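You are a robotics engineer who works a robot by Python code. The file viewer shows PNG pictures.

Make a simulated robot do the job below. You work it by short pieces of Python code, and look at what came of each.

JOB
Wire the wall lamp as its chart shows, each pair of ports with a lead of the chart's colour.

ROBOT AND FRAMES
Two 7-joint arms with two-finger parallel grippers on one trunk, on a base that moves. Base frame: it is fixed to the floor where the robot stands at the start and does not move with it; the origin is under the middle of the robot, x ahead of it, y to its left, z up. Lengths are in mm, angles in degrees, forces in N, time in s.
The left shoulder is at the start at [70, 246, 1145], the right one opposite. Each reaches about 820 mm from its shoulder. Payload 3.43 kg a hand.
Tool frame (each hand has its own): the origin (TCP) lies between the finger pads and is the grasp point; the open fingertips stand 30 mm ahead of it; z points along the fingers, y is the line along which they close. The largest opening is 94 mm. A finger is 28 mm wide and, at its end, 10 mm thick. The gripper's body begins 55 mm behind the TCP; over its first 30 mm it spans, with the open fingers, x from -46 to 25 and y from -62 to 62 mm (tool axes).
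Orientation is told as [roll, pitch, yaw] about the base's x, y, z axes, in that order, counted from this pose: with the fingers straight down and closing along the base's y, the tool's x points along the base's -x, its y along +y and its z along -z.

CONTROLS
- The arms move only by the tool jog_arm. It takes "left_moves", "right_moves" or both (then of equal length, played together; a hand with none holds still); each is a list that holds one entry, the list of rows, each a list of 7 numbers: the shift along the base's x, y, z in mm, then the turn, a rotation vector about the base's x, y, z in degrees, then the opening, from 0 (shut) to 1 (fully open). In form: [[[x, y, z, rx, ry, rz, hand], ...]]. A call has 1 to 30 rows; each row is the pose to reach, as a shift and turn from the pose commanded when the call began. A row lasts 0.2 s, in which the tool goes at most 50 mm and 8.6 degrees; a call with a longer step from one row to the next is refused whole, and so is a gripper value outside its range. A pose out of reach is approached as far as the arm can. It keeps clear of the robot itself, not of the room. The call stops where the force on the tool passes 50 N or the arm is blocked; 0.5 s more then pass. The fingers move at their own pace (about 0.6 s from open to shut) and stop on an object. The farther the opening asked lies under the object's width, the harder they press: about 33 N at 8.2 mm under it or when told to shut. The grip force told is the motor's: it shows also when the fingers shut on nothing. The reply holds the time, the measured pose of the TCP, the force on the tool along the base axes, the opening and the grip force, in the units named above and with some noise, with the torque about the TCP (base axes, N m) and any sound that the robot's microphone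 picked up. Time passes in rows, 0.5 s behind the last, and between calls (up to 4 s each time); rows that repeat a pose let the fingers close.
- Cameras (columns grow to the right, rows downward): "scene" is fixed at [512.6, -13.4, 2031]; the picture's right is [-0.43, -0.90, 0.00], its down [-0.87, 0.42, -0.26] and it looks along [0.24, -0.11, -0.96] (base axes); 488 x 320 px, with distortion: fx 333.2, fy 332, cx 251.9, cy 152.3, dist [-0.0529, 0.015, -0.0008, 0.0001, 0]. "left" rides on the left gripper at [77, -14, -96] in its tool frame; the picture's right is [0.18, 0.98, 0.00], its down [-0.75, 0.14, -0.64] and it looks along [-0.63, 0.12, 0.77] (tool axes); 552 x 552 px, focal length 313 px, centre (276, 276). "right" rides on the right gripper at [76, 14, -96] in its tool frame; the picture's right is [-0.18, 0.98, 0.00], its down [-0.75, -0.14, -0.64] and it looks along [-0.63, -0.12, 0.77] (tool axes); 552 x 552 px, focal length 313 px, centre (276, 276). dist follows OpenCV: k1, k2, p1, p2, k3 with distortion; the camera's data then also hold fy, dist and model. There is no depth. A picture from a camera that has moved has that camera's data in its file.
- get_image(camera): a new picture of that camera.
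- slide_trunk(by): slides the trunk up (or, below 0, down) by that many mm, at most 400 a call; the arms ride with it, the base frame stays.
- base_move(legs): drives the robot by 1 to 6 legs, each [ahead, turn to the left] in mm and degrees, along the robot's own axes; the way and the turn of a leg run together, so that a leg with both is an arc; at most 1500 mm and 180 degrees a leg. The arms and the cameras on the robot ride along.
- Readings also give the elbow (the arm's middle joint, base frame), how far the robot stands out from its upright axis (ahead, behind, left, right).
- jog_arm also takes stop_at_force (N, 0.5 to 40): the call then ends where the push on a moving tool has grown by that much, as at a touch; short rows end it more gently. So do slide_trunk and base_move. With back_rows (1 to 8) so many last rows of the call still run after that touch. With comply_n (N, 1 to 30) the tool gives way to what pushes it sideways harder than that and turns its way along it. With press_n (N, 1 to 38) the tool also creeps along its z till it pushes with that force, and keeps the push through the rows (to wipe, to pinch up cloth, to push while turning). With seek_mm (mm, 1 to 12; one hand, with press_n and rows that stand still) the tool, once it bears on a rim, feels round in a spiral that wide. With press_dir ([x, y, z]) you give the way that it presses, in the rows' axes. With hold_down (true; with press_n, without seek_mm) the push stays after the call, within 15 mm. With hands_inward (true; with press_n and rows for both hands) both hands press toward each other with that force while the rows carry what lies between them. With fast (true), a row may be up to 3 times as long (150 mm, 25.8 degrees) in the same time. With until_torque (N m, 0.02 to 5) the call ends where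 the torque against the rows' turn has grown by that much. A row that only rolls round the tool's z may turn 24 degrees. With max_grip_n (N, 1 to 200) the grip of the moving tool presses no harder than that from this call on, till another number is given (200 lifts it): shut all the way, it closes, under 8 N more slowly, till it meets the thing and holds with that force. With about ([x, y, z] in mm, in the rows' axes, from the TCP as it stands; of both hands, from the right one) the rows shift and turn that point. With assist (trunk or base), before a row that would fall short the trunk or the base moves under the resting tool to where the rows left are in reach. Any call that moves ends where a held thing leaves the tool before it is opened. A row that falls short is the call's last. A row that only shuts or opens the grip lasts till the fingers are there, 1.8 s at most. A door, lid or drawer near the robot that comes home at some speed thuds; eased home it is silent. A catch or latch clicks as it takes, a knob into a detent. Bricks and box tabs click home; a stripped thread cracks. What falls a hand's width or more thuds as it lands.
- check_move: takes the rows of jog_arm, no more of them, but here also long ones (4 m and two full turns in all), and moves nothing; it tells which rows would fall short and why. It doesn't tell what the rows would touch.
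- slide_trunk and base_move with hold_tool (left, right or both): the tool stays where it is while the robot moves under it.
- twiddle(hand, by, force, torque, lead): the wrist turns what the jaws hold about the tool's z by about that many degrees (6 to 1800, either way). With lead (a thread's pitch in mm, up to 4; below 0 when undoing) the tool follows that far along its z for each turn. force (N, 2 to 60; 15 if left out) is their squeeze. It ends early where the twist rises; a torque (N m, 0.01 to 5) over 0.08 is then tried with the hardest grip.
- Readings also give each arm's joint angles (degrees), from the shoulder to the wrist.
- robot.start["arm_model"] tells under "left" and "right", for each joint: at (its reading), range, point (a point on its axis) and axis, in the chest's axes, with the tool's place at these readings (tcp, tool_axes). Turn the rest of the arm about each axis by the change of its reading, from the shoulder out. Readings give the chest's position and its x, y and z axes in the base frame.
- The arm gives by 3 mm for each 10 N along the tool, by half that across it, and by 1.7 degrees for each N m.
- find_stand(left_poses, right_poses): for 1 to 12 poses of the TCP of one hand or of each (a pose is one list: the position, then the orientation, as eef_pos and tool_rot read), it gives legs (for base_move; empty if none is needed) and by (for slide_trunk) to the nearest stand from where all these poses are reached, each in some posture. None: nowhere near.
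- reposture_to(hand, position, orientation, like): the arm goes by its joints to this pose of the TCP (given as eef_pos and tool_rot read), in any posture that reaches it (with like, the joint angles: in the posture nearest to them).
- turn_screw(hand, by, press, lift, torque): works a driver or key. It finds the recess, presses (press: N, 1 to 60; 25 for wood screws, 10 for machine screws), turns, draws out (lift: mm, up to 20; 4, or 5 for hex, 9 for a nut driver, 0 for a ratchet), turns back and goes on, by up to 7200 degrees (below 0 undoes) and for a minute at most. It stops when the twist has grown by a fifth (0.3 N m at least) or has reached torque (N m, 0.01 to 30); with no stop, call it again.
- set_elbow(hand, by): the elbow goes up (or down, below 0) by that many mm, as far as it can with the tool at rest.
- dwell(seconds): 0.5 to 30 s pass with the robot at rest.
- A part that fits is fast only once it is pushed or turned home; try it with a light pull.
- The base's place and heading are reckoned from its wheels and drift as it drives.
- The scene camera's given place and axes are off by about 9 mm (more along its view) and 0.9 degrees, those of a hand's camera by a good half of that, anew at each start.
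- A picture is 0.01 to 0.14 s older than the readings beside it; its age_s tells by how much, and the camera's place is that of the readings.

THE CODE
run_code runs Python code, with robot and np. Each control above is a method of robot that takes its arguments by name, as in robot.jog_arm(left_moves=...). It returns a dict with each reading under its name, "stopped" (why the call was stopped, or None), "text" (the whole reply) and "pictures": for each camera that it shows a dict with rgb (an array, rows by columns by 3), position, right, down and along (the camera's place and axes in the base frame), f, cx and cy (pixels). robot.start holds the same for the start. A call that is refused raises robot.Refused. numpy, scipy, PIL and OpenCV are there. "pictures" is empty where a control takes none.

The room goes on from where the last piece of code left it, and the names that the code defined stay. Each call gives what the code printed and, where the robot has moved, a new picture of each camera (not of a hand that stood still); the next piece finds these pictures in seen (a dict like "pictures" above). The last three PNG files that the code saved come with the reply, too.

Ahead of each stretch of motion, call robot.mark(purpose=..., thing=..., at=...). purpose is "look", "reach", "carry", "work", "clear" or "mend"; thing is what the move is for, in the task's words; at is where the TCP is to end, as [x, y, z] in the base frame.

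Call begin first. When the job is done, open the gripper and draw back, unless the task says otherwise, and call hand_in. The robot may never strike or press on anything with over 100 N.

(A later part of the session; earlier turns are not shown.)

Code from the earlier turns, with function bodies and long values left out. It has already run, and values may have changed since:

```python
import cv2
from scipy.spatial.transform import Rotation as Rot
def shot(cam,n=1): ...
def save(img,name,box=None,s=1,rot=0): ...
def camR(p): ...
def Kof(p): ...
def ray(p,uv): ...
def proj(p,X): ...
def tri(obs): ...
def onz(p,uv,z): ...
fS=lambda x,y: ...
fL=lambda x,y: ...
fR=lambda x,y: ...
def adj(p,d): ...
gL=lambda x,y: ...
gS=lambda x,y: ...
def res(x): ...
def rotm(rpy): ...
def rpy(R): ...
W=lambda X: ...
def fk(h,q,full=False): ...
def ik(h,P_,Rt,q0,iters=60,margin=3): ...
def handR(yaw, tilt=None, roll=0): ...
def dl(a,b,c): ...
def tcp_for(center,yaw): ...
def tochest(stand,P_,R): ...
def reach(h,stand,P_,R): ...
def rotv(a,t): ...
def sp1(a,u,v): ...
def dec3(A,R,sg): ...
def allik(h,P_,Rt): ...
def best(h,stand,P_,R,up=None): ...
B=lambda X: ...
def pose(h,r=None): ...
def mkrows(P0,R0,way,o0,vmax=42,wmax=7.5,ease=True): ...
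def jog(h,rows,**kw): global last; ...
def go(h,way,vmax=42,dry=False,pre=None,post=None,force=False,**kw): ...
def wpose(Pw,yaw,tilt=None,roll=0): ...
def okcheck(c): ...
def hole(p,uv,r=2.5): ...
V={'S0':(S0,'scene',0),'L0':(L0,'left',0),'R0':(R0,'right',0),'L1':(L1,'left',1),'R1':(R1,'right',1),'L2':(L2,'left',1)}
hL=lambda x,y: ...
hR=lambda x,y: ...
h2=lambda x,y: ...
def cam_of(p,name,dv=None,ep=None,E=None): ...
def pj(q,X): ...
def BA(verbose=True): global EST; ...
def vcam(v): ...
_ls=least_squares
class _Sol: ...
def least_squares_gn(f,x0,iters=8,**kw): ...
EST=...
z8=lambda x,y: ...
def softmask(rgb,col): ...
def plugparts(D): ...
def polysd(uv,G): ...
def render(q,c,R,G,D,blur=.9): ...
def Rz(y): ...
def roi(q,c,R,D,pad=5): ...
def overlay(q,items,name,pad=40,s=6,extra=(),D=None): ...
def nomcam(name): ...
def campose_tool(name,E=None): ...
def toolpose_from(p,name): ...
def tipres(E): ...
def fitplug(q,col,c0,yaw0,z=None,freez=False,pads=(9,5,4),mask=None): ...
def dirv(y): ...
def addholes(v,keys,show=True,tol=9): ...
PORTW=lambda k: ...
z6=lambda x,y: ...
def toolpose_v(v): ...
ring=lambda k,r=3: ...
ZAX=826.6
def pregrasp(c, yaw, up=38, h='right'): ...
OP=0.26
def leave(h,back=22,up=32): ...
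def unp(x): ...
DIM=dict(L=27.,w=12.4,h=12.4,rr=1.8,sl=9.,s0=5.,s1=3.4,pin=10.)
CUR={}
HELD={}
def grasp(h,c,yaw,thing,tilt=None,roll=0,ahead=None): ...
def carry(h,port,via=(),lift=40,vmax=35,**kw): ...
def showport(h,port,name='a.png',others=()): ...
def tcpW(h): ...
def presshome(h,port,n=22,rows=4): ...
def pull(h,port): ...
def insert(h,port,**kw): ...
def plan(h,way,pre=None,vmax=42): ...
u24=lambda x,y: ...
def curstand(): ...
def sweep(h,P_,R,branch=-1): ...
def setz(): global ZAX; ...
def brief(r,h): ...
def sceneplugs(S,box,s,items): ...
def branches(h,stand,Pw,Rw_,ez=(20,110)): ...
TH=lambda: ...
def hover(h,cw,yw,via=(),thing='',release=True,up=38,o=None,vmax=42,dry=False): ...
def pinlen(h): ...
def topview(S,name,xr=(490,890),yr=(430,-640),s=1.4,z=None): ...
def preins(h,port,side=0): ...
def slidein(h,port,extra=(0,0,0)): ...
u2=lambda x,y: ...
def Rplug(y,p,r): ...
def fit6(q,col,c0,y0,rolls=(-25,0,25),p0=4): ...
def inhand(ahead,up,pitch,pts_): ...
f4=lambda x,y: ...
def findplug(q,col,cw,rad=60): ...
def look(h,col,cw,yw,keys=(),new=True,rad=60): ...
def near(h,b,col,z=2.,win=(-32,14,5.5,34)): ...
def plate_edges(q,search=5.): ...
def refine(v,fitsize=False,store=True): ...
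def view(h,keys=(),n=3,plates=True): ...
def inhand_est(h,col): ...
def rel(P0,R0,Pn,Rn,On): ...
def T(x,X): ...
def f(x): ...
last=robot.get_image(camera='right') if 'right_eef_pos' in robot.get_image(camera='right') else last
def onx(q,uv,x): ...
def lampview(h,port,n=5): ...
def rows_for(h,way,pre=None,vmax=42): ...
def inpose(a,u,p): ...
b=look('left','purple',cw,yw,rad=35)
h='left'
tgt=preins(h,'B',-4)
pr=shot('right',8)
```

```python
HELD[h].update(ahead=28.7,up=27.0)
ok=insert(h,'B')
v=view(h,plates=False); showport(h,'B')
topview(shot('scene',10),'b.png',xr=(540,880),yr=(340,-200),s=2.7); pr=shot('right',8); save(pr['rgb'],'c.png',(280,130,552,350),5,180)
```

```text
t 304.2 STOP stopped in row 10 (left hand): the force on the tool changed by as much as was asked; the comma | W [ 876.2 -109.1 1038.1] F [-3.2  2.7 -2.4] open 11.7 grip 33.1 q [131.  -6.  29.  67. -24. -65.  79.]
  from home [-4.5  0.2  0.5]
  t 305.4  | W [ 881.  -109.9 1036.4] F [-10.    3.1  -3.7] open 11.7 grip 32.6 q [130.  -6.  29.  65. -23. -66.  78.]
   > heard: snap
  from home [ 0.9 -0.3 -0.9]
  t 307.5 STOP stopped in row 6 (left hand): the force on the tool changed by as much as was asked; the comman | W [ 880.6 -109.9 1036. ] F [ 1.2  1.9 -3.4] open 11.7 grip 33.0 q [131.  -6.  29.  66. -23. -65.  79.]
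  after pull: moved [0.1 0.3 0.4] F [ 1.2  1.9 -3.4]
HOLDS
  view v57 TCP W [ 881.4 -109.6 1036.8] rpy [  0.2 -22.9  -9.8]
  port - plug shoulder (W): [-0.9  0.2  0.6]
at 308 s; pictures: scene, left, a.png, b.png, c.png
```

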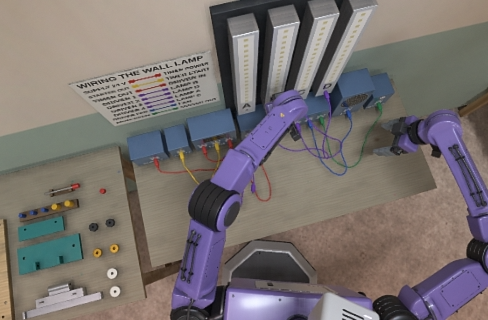

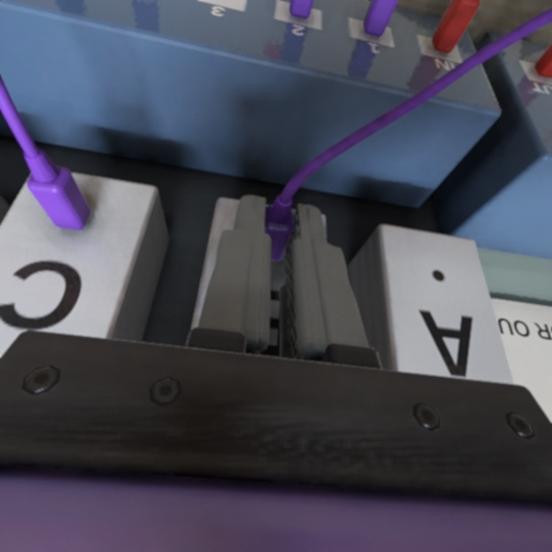

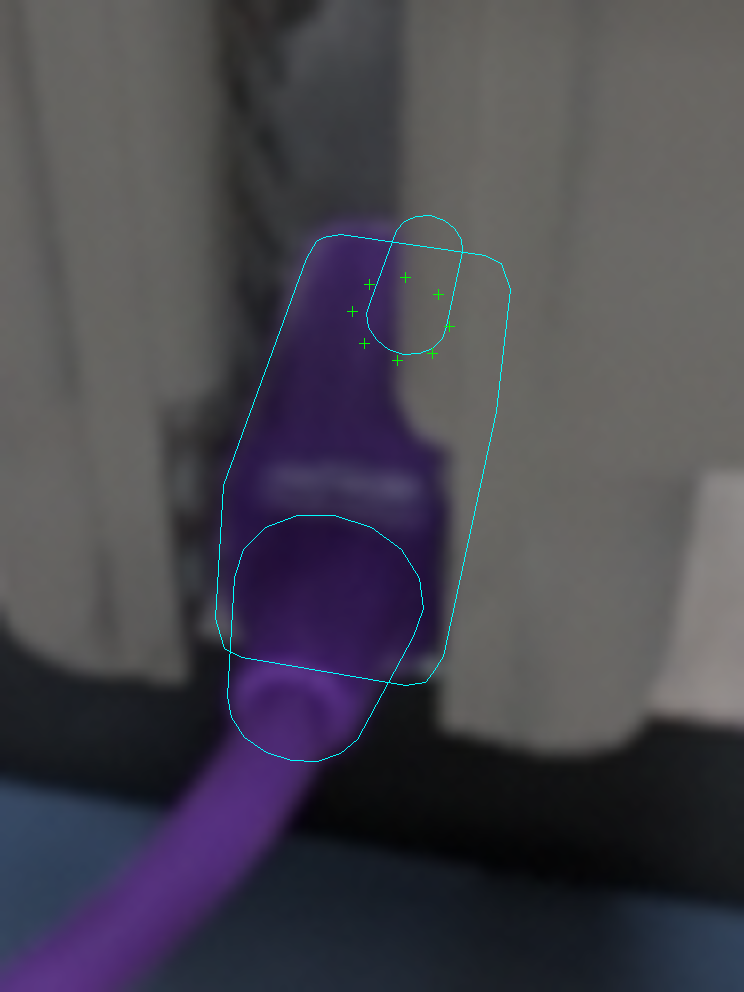

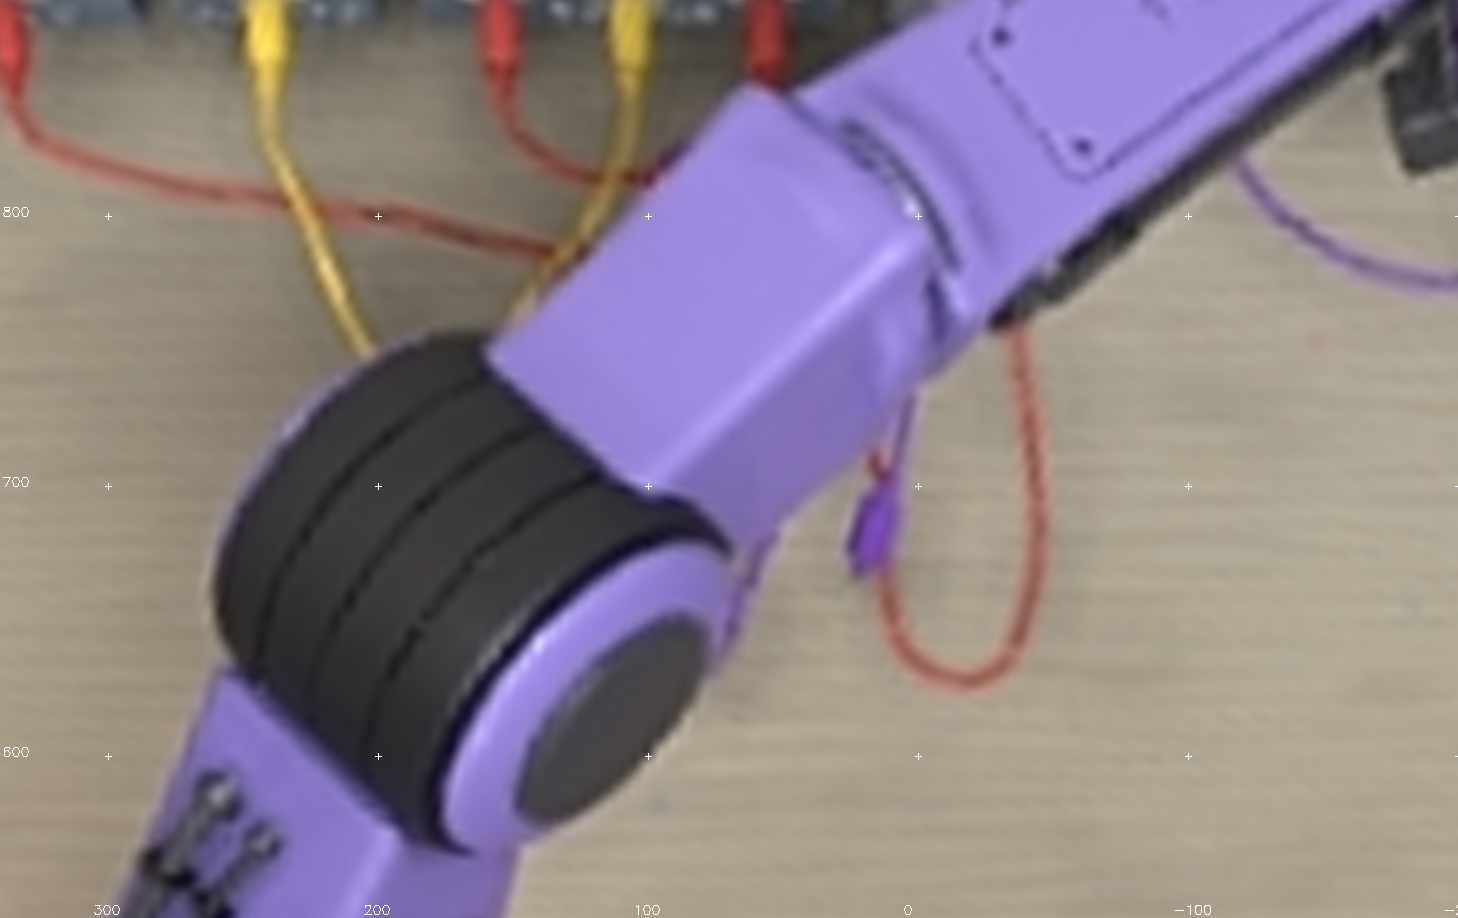

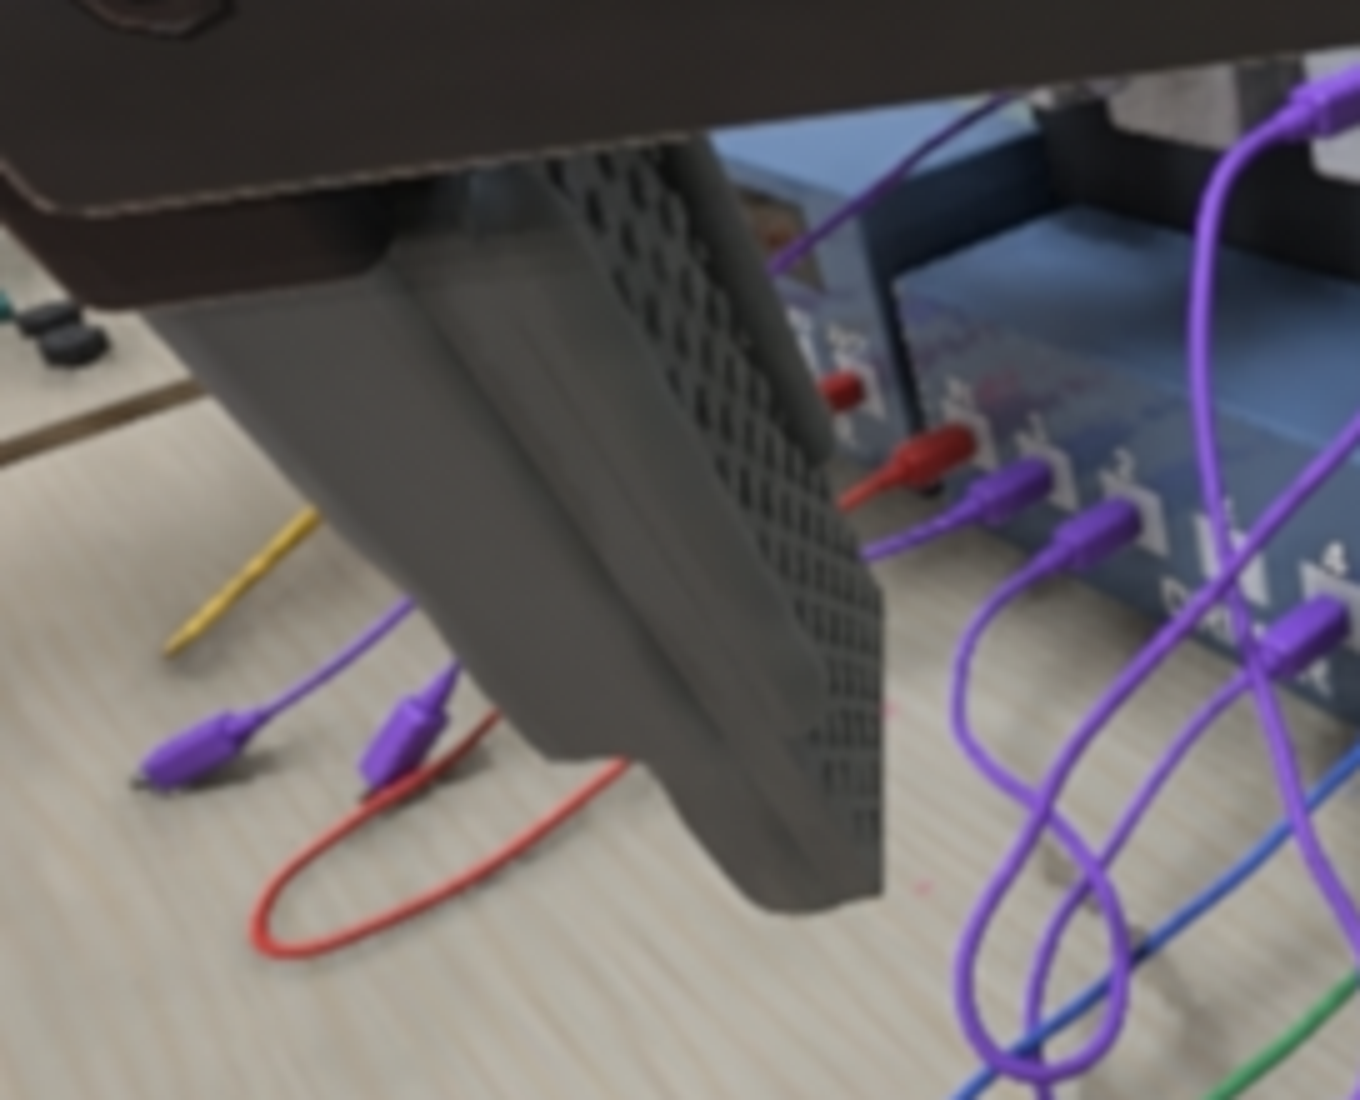

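```python
vr=view('right',n=16); qr=vcam(vr)
S=shot('scene',24); sc=cam_of(S,'scene',None,EST['ep'])
def ray(q,uv):
    if 'dist' in q:
        xy=cv2.undistortPoints(np.array([[uv]],float),Kof(q),np.array(q['dist'],float))[0,0]
    else: xy=(np.array(uv,float)-[q['cx'],q['cy']])/q['f']
    d=camR(q)@np.r_[xy,1]; return np.array(q['position']),d/np.linalg.norm(d)
def fitmulti(qs,col,c0,y0,p0,r0,pads=(5,4,3),wts=None,masks=None,ground=0.):
    Ms=[softmask(q['rgb'],col) for q in qs]; x=np.r_[c0,y0,p0,r0]; wts=wts or [1]*len(qs); parts=np.vstack(plugparts(DIM))
    for pad in pads:
        Gs=[roi(q,x[:3],Rplug(*x[3:]),DIM,pad if 'dist' not in q else 2) for q in qs]
        if masks: Gs=[G if m is None else G[m[G[:,1],G[:,0]]] for G,m in zip(Gs,masks)]
        def f(y):
            R=Rplug(*y[3:]); r=[(render(q,y[:3],R,G,DIM)[0]-M[G[:,1],G[:,0]])*w for q,G,M,w in zip(qs,Gs,Ms,wts)]
            r.append([((y[:3]+parts@R.T)[:,2].min()-(ZAX-6.2))*ground]); return np.concatenate(r)
        s=_ls(f,x,max_nfev=25); x=s.x
    return x,np.sqrt(np.mean(s.fun**2))
# check of the two cameras on the red loop's tip and on fixed plugs
for k,col in (('din','red'),('d1','purple'),('d2','purple')):
    c0=EST['X'][k]+B([-13.5,0,0]); bb=fitplug(qr,col,c0,TH(),c0[2],pads=(4,3)); print(k,W(bb[0]-c0),bb[2].round(3))
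res=[]
for r0 in (0,30,-30):
    x,e=fitmulti([qr,sc],'purple',B([681,17,837]),168+TH(),35,r0,ground=.5,wts=[1,.7]); res.append((e,x)); print(W(x[:3]),x[3]-TH(),x[4:],round(e,3))
xb=min(res,key=lambda t:t[0])[1]
overlay(qr,[(xb[:3],Rplug(*xb[3:]))],'a.png',18,14); overlay(sc,[(xb[:3],Rplug(*xb[3:]))],'b.png',12,24)
```

```text
few plate edges 0
  view v58 TCP W [ 687.7 -400.5 1070.7] rpy [  0.3 -23.4  42.2]
din [-1.6 -0.3 -0. ] 0.108
d1 [-0.7  1.6  0. ] 0.187
d2 [-1.  1.  0.] 0.199
[681.9  18.2 838.1] 150.84896118769626 [44.6 -1.3] 0.139
[681.9  18.1 838.2] 148.5592248338831 [45.7 22.6] 0.129
[681.9  18.1 838.2] 148.5591957537257 [ 45.7 -67.4] 0.129
at 308 s; pictures: a.png, b.png
```

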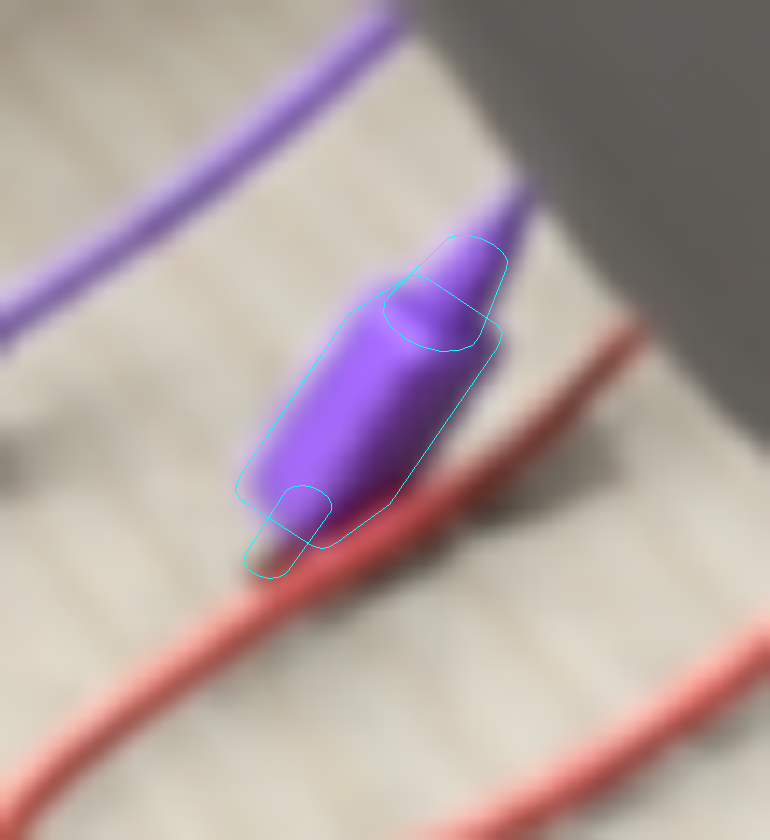

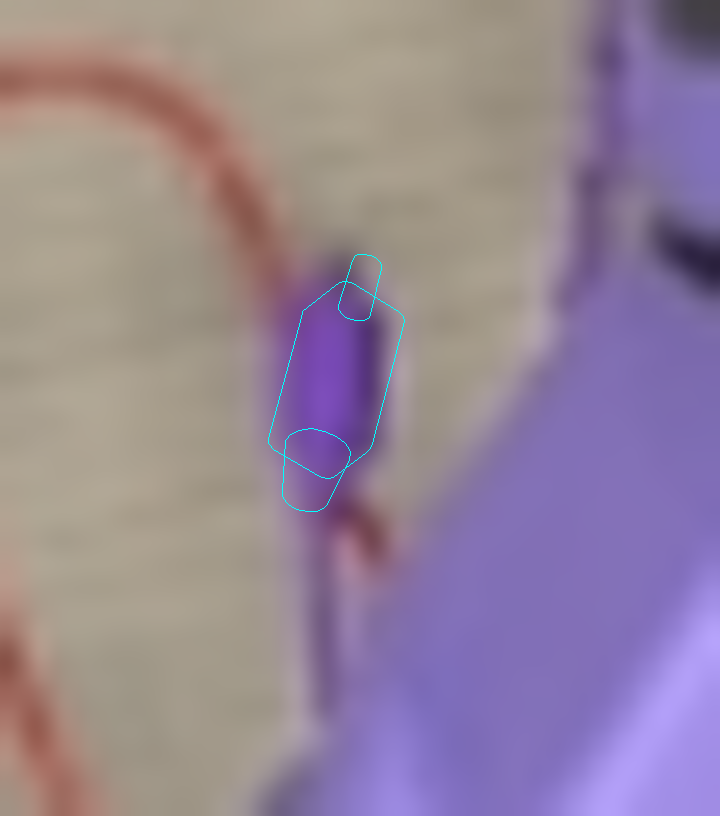

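```python
def plug_hand(c,R,off=(0,0,0)): return c+R@(np.array([-15.3,0,27.])+off),R@handR(0)
cb=B([682,17.5,838]); Rb=Rplug(161+TH(),40,0)
Pg,Rg=plug_hand(cb,Rb); Ph,Rh_=plug_hand(cb,Rb,(-6,0,38)); print(W(Pg),W(Ph))
sweep('left',Pg,Rg)
way=[leave('left',20,30),(*wpose((775,-95,1068),-40,18),OP),(*wpose((680,-40,1010),-115,3),OP),(*wpose((645,20,935),-175,-12),OP),(Ph,Rh_,OP)]
c_=go('left',way,pre=[0.23],dry=True)
print(last['left_joint angles'])
```

```text
[676.7  19.3 868.5] [657.9  25.8 901.5]
    [144.  -6.  21. 128. -85. -16. -69.] m 16 elbow [260. 204. 216.]
    [147. -13.  19. 128. -79.  -8. -75.] m 10 elbow [246. 170. 219.]
    [ 149.  -20.   17.  128.    3.   -2. -155.] m 3 elbow [231. 137. 216.]
    [  18.   25.  143.  128. -101. -145.  -74.] m 4 elbow [ 175.  353. -249.]
    [  23.   31.  137.  128.  -98. -139.  -72.] m 10 elbow [ 193.  378. -229.]
    [  30.   36.  131.  128.  -97. -133.  -70.] m 16 elbow [ 210.  400. -204.]
    [  38.   41.  124.  128.  -96. -126.  -69.] m 16 elbow [ 226.  417. -176.]
    [  47.   45.  115.  128.  -95. -119.  -69.] m 16 elbow [ 242.  431. -146.]
    [  57.   47.  105.  128.  -94. -111.  -68.] m 16 elbow [ 256.  440. -113.]
    [  68.   49.   94.  128.  -93. -104.  -67.] m 16 elbow [269. 444. -78.]
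    [ 79.  48.  83. 128. -93. -97. -67.] m 16 elbow [280. 443. -43.]
    [ 90.  47.  72. 128. -92. -89. -67.] m 16 elbow [289. 438.  -8.]
    [100.  44.  63. 128. -92. -81. -66.] m 16 elbow [296. 428.  27.]
    [109.  40.  54. 128. -91. -74. -66.] m 16 elbow [300. 414.  60.]
    [116.  35.  47. 128. -91. -66. -66.] m 16 elbow [303. 395.  92.]
    [122.  30.  41. 128. -90. -58. -66.] m 16 elbow [302. 373. 121.]
    [128.  24.  36. 128. -90. -51. -66.] m 16 elbow [300. 347. 148.]
    [132.  17.  32. 128. -89. -43. -66.] m 16 elbow [295. 318. 170.]
    [136.  11.  28. 128. -88. -35. -66.] m 16 elbow [287. 288. 189.]
    [140.   4.  25. 128. -87. -27. -67.] m 16 elbow [278. 255. 204.]
    [143.  -3.  23. 128. -86. -19. -68.] m 16 elbow [266. 221. 213.]
  rows 30 check: every row is in reach
[131.1, -5.9, 28.8, 66.5, -23.4, -64.8, 79.0]
at 308 s; pictures: scene
```

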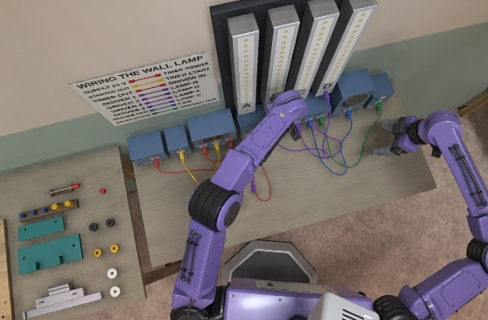

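```python
robot.mark(purpose='reach',thing='purple lead',at=Ph.tolist())
r=go('left',way,pre=[0.23])
vl=view('left',n=10,plates=False); ql=vcam(vl); vr=view('right',n=16,plates=False); qr=vcam(vr)
save(ql['rgb'],'a.png',(130,0,430,260),4,180); save(qr['rgb'],'b.png',(420,140,552,260),9,180)
topview(shot('scene',10),'c.png',xr=(540,880),yr=(340,-200),s=2.7)
```

```text
rows 30 check: every row is in reach
  t 314.2  | W [657.   25.2 903.1] F [ 0.1 -0.5  0.2] open 24.8 grip 0.0 q [116.  42.  54. 133. -85. -76. -64.]
  view v59 TCP W [657.4  25.9 903.6] rpy [ -0.1  17.  151.2]
  view v60 TCP W [ 686.9 -400.3 1072.1] rpy [  0.1 -23.4  42.1]
at 314 s; pictures: scene, left, a.png, b.png, c.png
```

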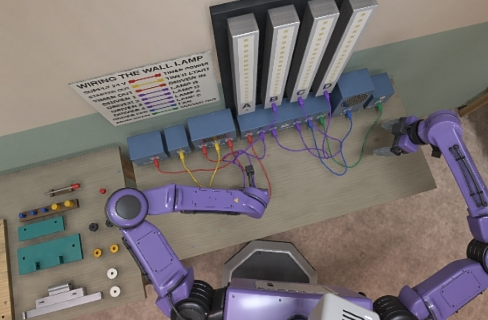

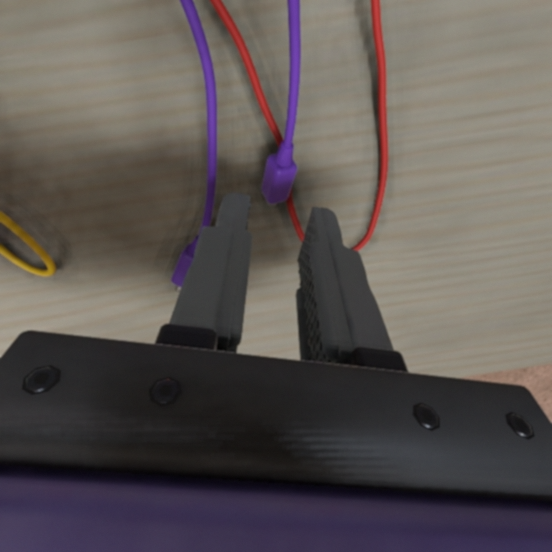

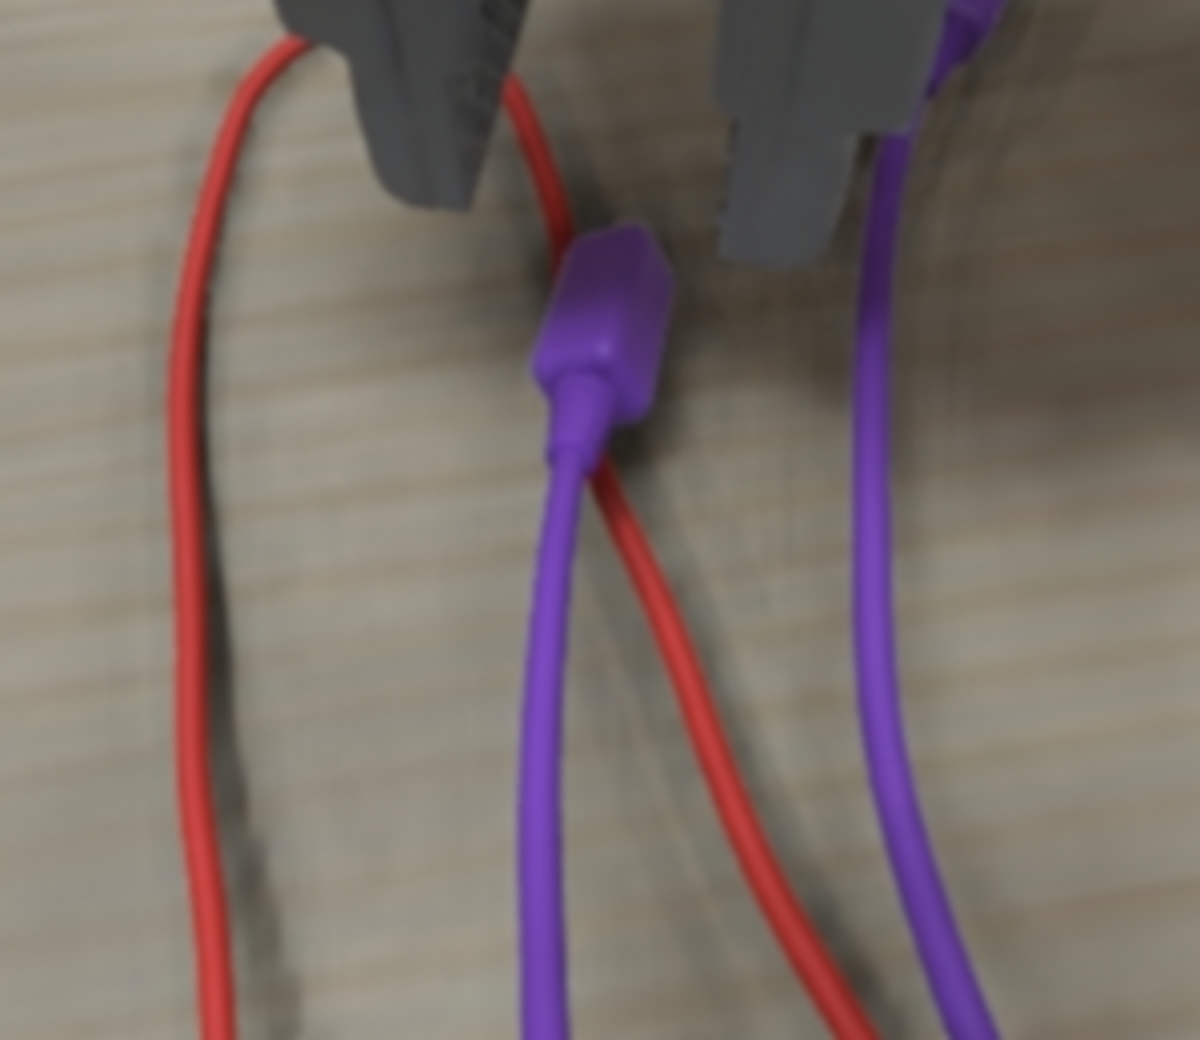

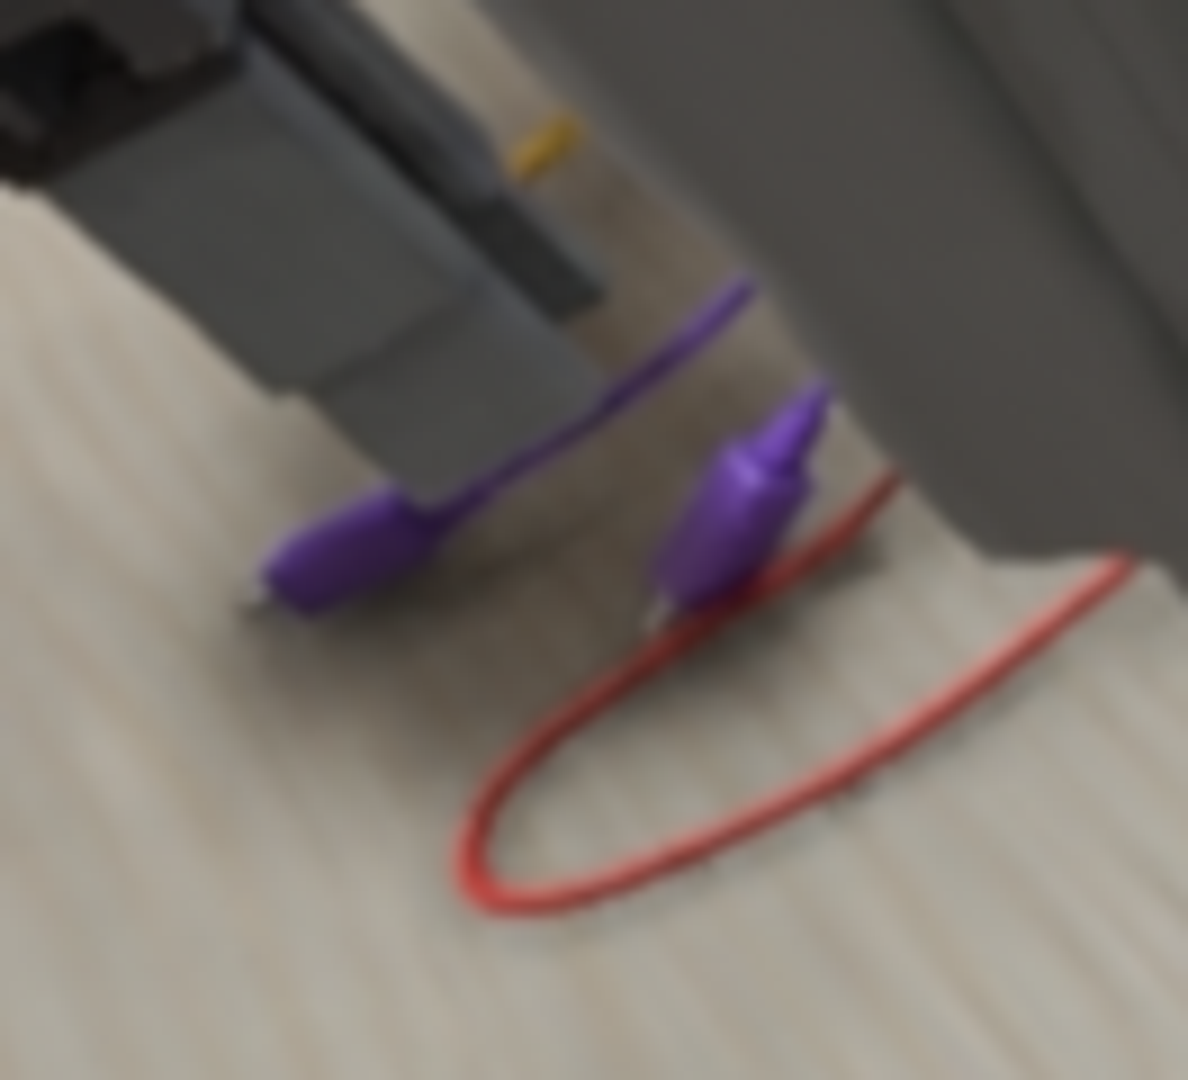

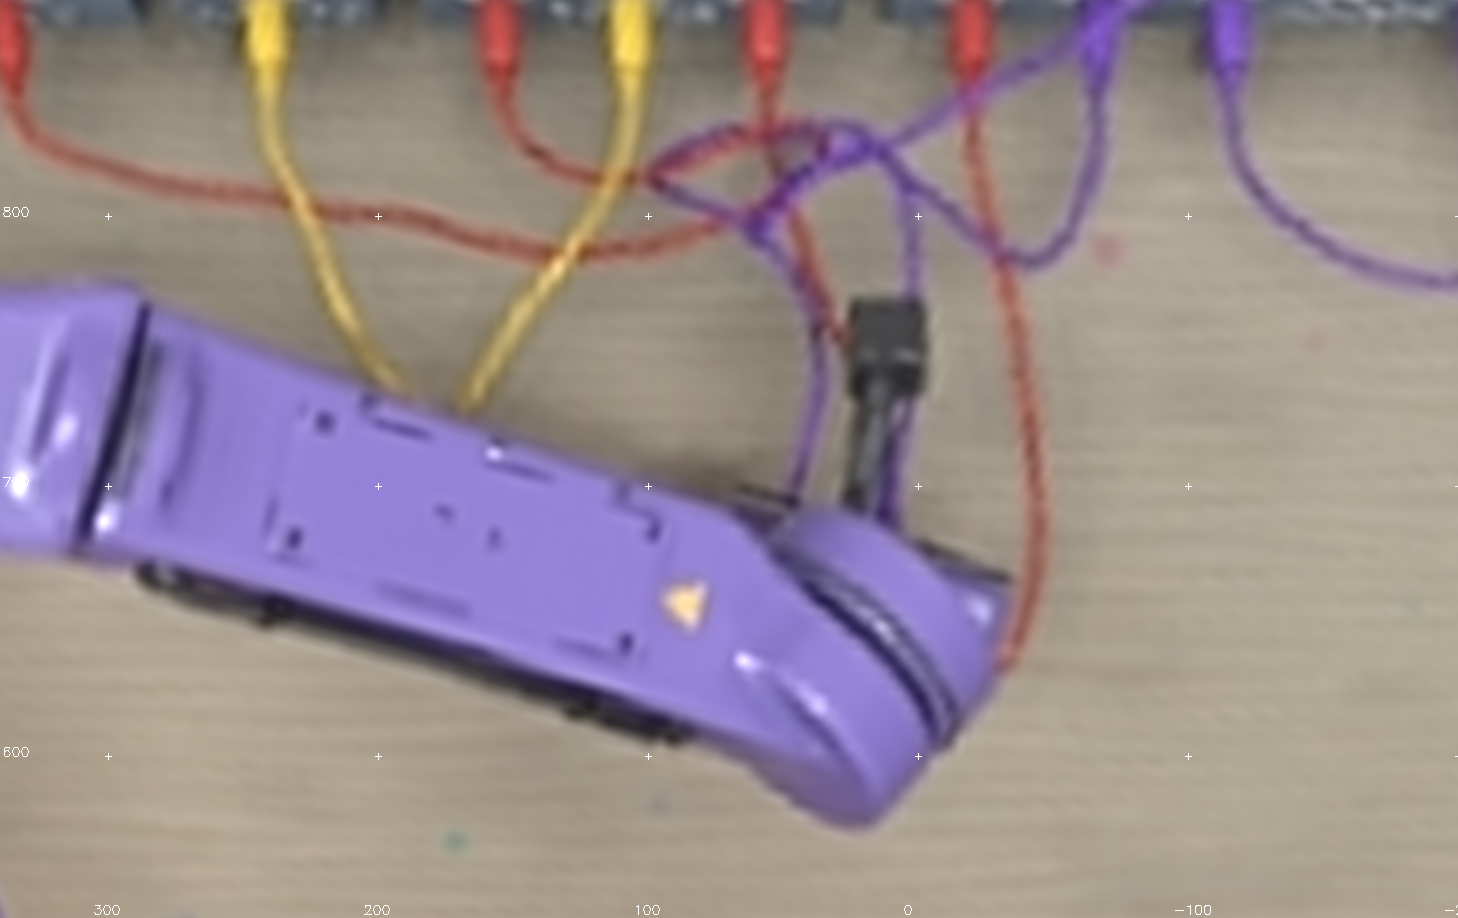

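```python
res=[]
for r0 in (0,-25,25):
    x,e=fitmulti([ql,qr],'purple',B([682,18,838]),160+TH(),42,r0,ground=.3,wts=[1,1],pads=(7,5,4)); res.append((e,x)); print(W(x[:3]),x[3]-TH(),x[4:],round(e,3))
xb=min(res,key=lambda t:t[0])[1]; xb[5]=(xb[5]+45)%90-45
x1,e=fitmulti([ql],'purple',xb[:3],*xb[3:],ground=1.,pads=(5,4)); print('left only',W(x1[:3]),x1[3]-TH(),x1[4:],round(e,3))
print('lowest',(xb[:3]+np.vstack(plugparts(DIM))@Rplug(*xb[3:]).T)[:,2].min(),ZAX-6.2)
def edges(c,R):
    a=np.array([[sx*13.5,sy*5.6,sz*5.6] for sx in np.linspace(-1,1,5) for sy in (-1,1) for sz in (-1,1) if sz>0]); return c+a@R.T
overlay(ql,[(xb[:3],Rplug(*xb[3:]))],'a.png',18,10,extra=[edges(xb[:3],Rplug(*xb[3:]))]); overlay(qr,[(xb[:3],Rplug(*xb[3:]))],'b.png',14,16,extra=[edges(xb[:3],Rplug(*xb[3:]))])
```

```text
[682.4  17.5 838.4] 161.19625399401022 [ 44.9 -28.6] 0.09
[682.4  17.5 838.4] 161.1962481903167 [ 44.9 -28.6] 0.09
[682.4  17.5 838.4] 161.19623534307473 [44.9 61.4] 0.09
left only [682.2  17.4 837.3] 161.09730398013932 [ 43.8 -29.6] 0.059
lowest 820.9463698345455 819.8862490710512
at 314 s; pictures: a.png, b.png
```

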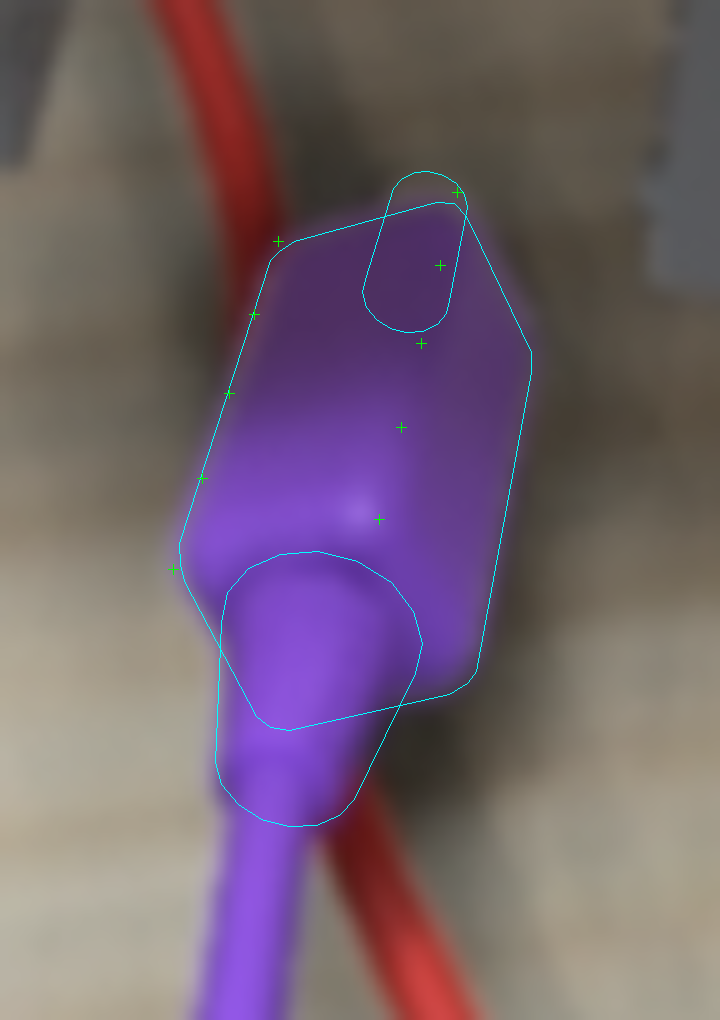

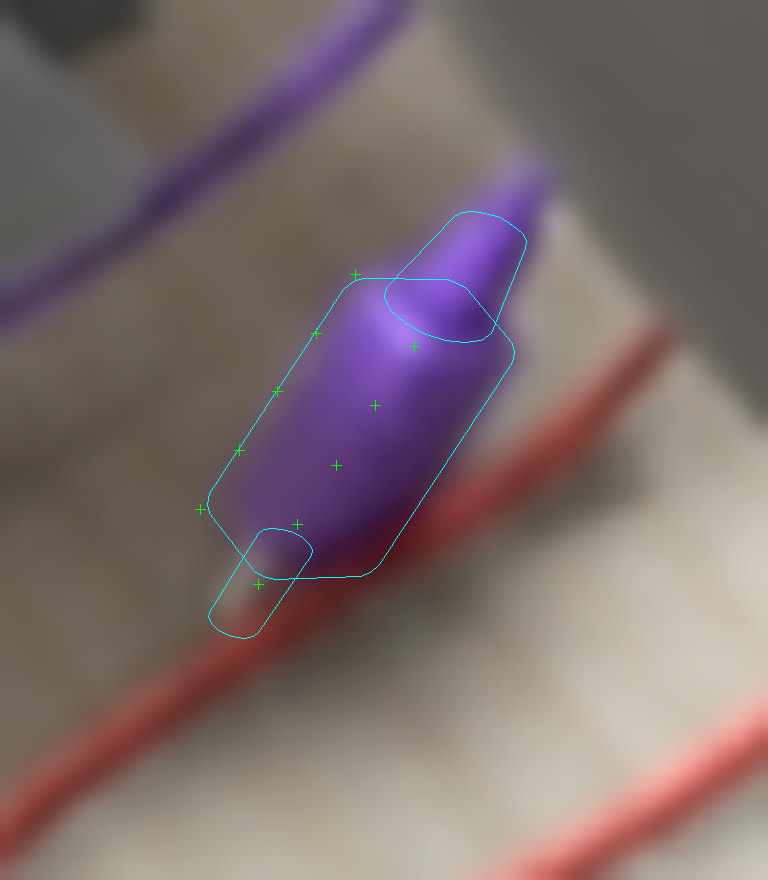

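```python
xg=0.6*x1+0.4*xb; print(W(xg[:3]),xg[3]-TH(),xg[4:])
def grasp6_rows(h,c,R,o,mid=18):
    Pv,Rv=toolpose_v(CUR[h]); Pg,Rg=plug_hand(c,R); Pm,_=plug_hand(c,R,(0,0,mid))
    rv=np.degrees(Rot.from_matrix(Rg@Rv.T).as_rotvec()); k=max(2,int(np.ceil(np.linalg.norm(rv)/6.5)),int(np.ceil(np.linalg.norm(Pm-Pv)/9)))
    rows=[[*((Pm-Pv)*(i+1)/k),*(rv*(i+1)/k),o] for i in range(k)]+[[*(Pm+(Pg-Pm)*f-Pv),*rv,o] for f in (.45,.8,.96,1,1)]+[[*(Pg-Pv),*rv,0]]
    return np.array(rows).round(3).tolist(),Pg,Rg
Rb=Rplug(xg[3],xg[4],-27); rows,Pg,Rg=grasp6_rows('left',xg[:3],Rb,0.26)
print(len(rows),W(Pg),robot.check_move(left_moves=[rows])['text']); sweep('left',Pg,Rg)
# fingertip corners over the table
for sy in (-22.4,-12.4,12.4,22.4):
    print(sy,[W(Pg+Rg@np.array([sx,sy,30.])).round(0).tolist() for sx in (-13,9)])
```

```text
[682.3  17.4 837.7] 161.13688166421028 [ 44.2 -29.2]
11 [672.8   7.7 865.6] every row is in reach
    [138. -16.  31. 116. -56. -52. -55.] m 7 elbow [273. 153. 186.]
    [141. -22.  29. 116. -50. -45. -61.] m 1 elbow [254. 124. 190.]
    [  60.   29.   98.  116.  -65. -162.  -13.] m 2 elbow [ 305.  360. -129.]
    [  69.   29.   90.  116.  -70. -149.  -20.] m 15 elbow [318. 362. -98.]
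    [  77.   29.   83.  116.  -72. -138.  -24.] m 26 elbow [330. 360. -65.]
    [  85.   27.   75.  116.  -73. -129.  -27.] m 28 elbow [338. 355. -32.]
    [  92.   25.   68.  116.  -73. -120.  -30.] m 28 elbow [344. 345.   1.]
    [ 100.   22.   62.  116.  -72. -111.  -32.] m 28 elbow [346. 332.  32.]
    [ 106.   19.   56.  116.  -72. -102.  -34.] m 28 elbow [346. 315.  62.]
    [112.  14.  51. 116. -71. -94. -37.] m 28 elbow [342. 296.  91.]
    [118.  10.  46. 116. -69. -86. -39.] m 28 elbow [336. 273. 116.]
    [123.   4.  42. 116. -67. -78. -42.] m 27 elbow [326. 249. 138.]
    [127.  -1.  39. 116. -65. -70. -45.] m 22 elbow [314. 222. 157.]
    [132.  -7.  35. 116. -62. -63. -49.] m 16 elbow [299. 195. 172.]
    [136. -13.  33. 116. -58. -55. -53.] m 10 elbow [282. 167. 182.]
-22.4 [[673.0, 40.0, 842.0], [693.0, 37.0, 851.0]]
-12.4 [[673.0, 30.0, 839.0], [693.0, 27.0, 847.0]]
12.4 [[673.0, 7.0, 831.0], [693.0, 4.0, 839.0]]
22.4 [[674.0, -3.0, 827.0], [694.0, -6.0, 836.0]]
at 314 s; pictures: scene
```

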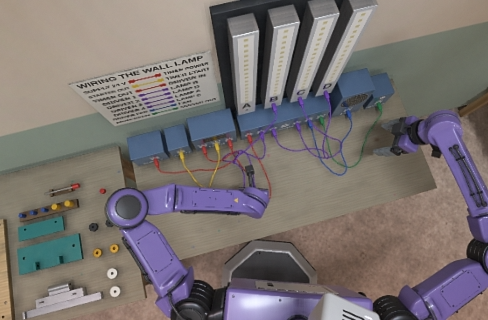

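```python
robot.mark(purpose='reach',thing='purple lead',at=Pg.tolist())
r=jog('left',rows)
HELD['left']=dict(up=27.0,ahead=28.8,thing='purple lead')
vl=view('left',n=8,plates=False); pl=V[vl][0]
qt=dict(campose_tool('left')); qt['rgb']=pl['rgb']; overlay(qt,[inpose(28.8,27,0)],'a.png',22,10); inhand_est('left','purple')
pr=shot('right',12); save(pr['rgb'],'b.png',(440,140,540,240),11,180)
```

```text
t 316.6  | W [671.9   8.  865.5] F [0.1 0.2 0.1] open 11.6 grip 33.8 q [114.  13.  49. 116. -70. -91. -38.]
  view v61 TCP W [672.    7.6 865.8] rpy [-20.9  23.  162.2]
  front edge row 256.6 model 259.3
at 317 s; pictures: scene, left, a.png, b.png
```

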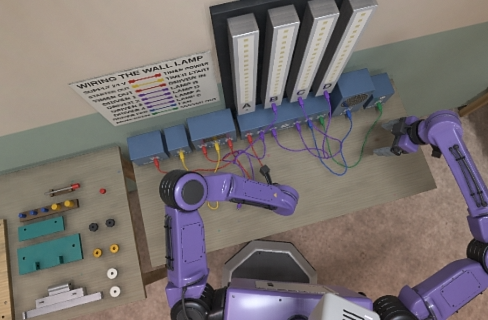

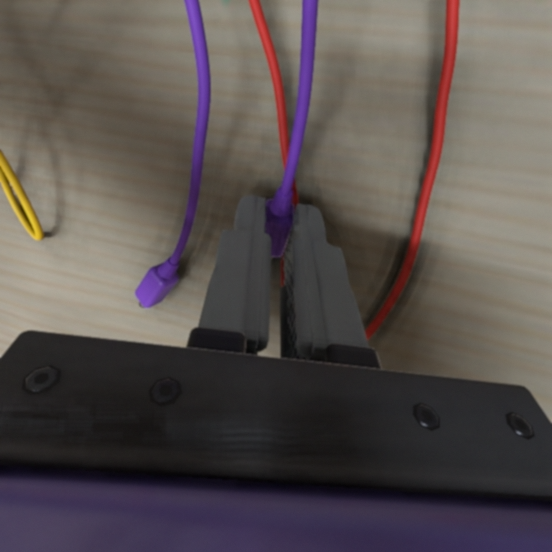

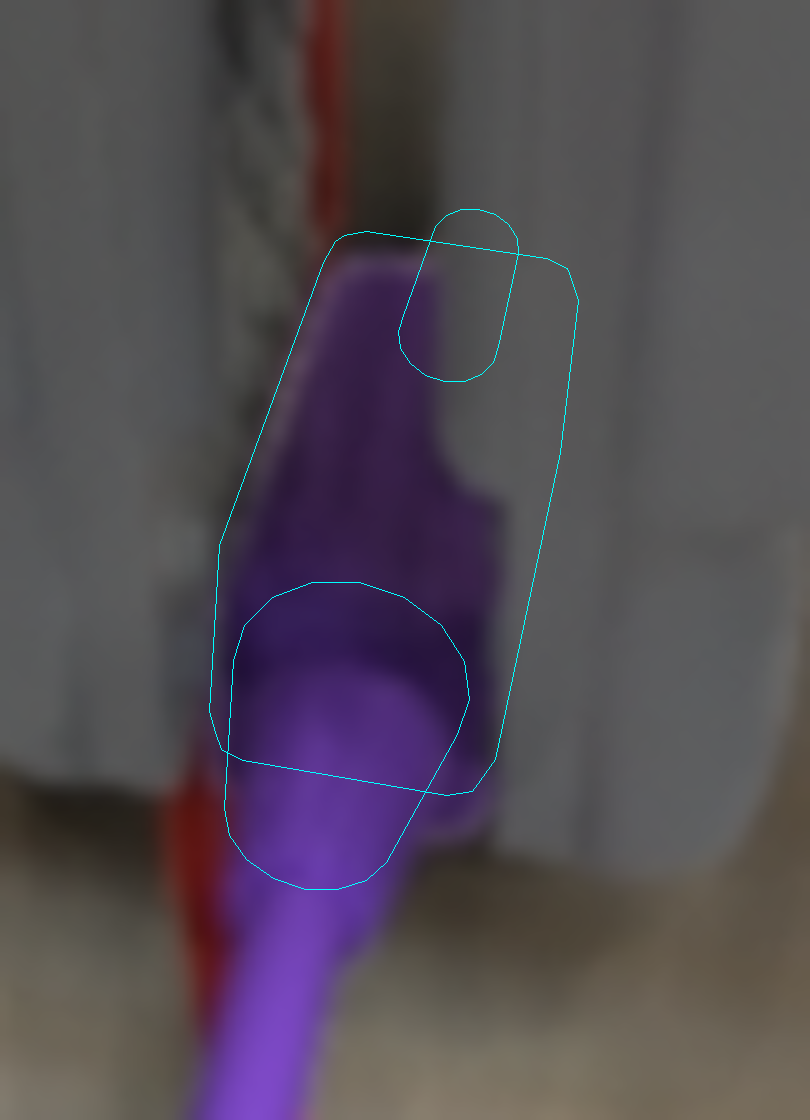

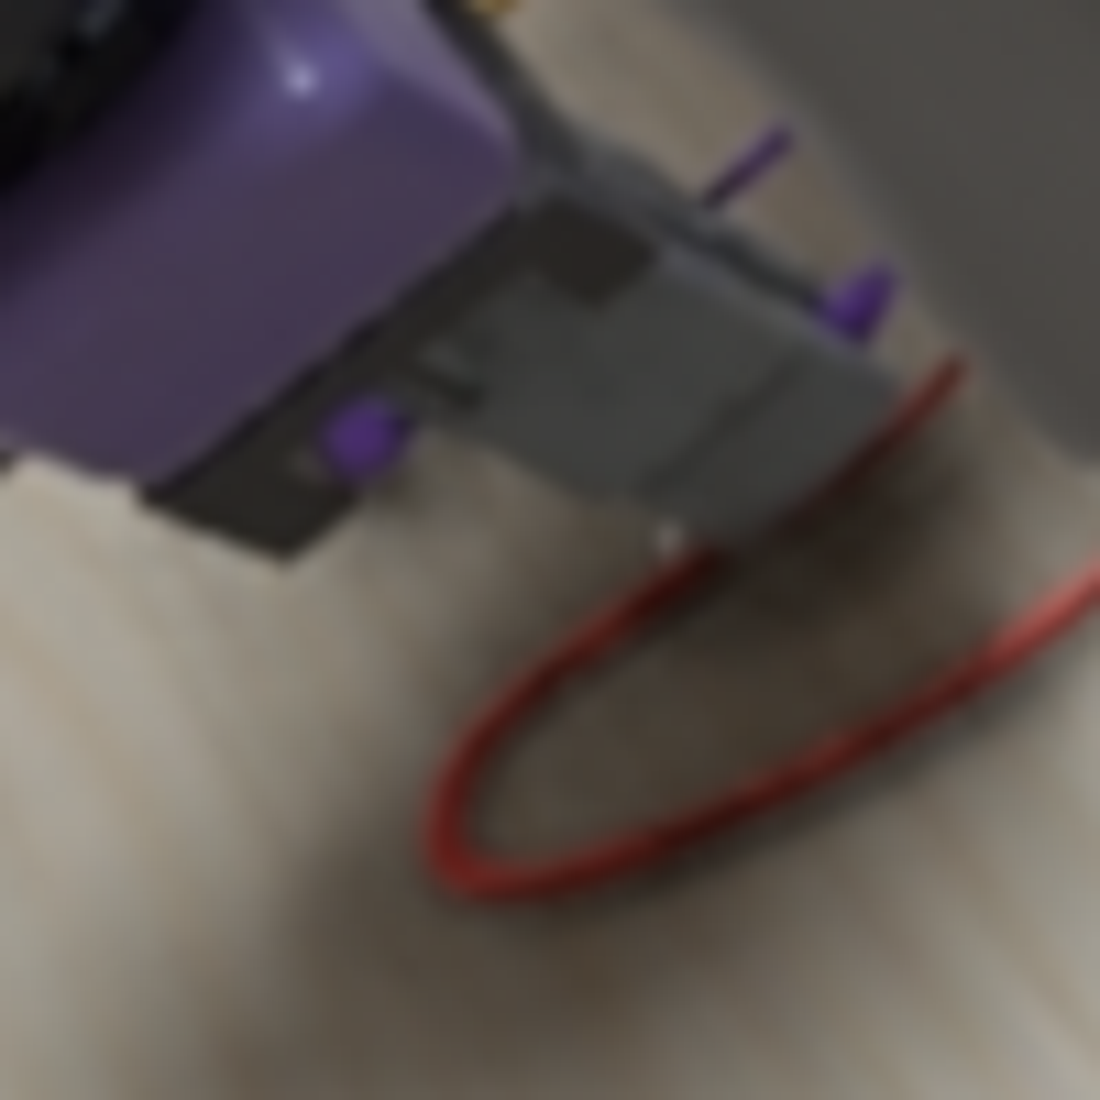

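```python
pl=shot('left',24); qt=dict(campose_tool('left')); qt['rgb']=np.clip(pl['rgb']*1.5,0,255)
# rows of the plug's features for some poses
def feats(a,u,p):
    c,R=inpose(a,u,p); P=np.array([[13.0,3,5.9],[-13.0,-4.5,-5.9],[-13.5,0,5.0],[-22.5,0,3.4],[-22.5,-3.4,0],[-13,0,5.9]]); return pj(qt,c+P@R.T)
f0=feats(28.8,27,0); print(f0)
for nm,d in (('ahead-1',(27.8,27,0)),('up+1',(28.8,28,0)),('pitch-2',(28.8,27,-2))): print(nm,(feats(*d)-f0)[:,1])
overlay(qt,[inpose(25.5,27,-2)],'a.png',14,12); overlay(qt,[inpose(28.8,30,-3)],'b.png',14,12)
ref=dict(campose_tool('left')); ref['rgb']=np.clip(V['v56'][0]['rgb']*1.5,0,255); overlay(ref,[inpose(28.7,27,0)],'c.png',14,12)
```

```text
[[275.  259.3]
 [269.7 202.5]
 [278.6 224.2]
 [283.  207. ]
 [274.9 198.7]
 [278.2 226.7]]
ahead-1 [-1.  -1.6 -1.5 -1.7 -1.7 -1.4]
up+1 [-1.8 -1.8 -2.  -2.  -2.  -2. ]
pitch-2 [ 0.6 -0.5 -1.2 -1.8 -1.5 -1.2]
at 317 s; pictures: a.png, b.png, c.png
```

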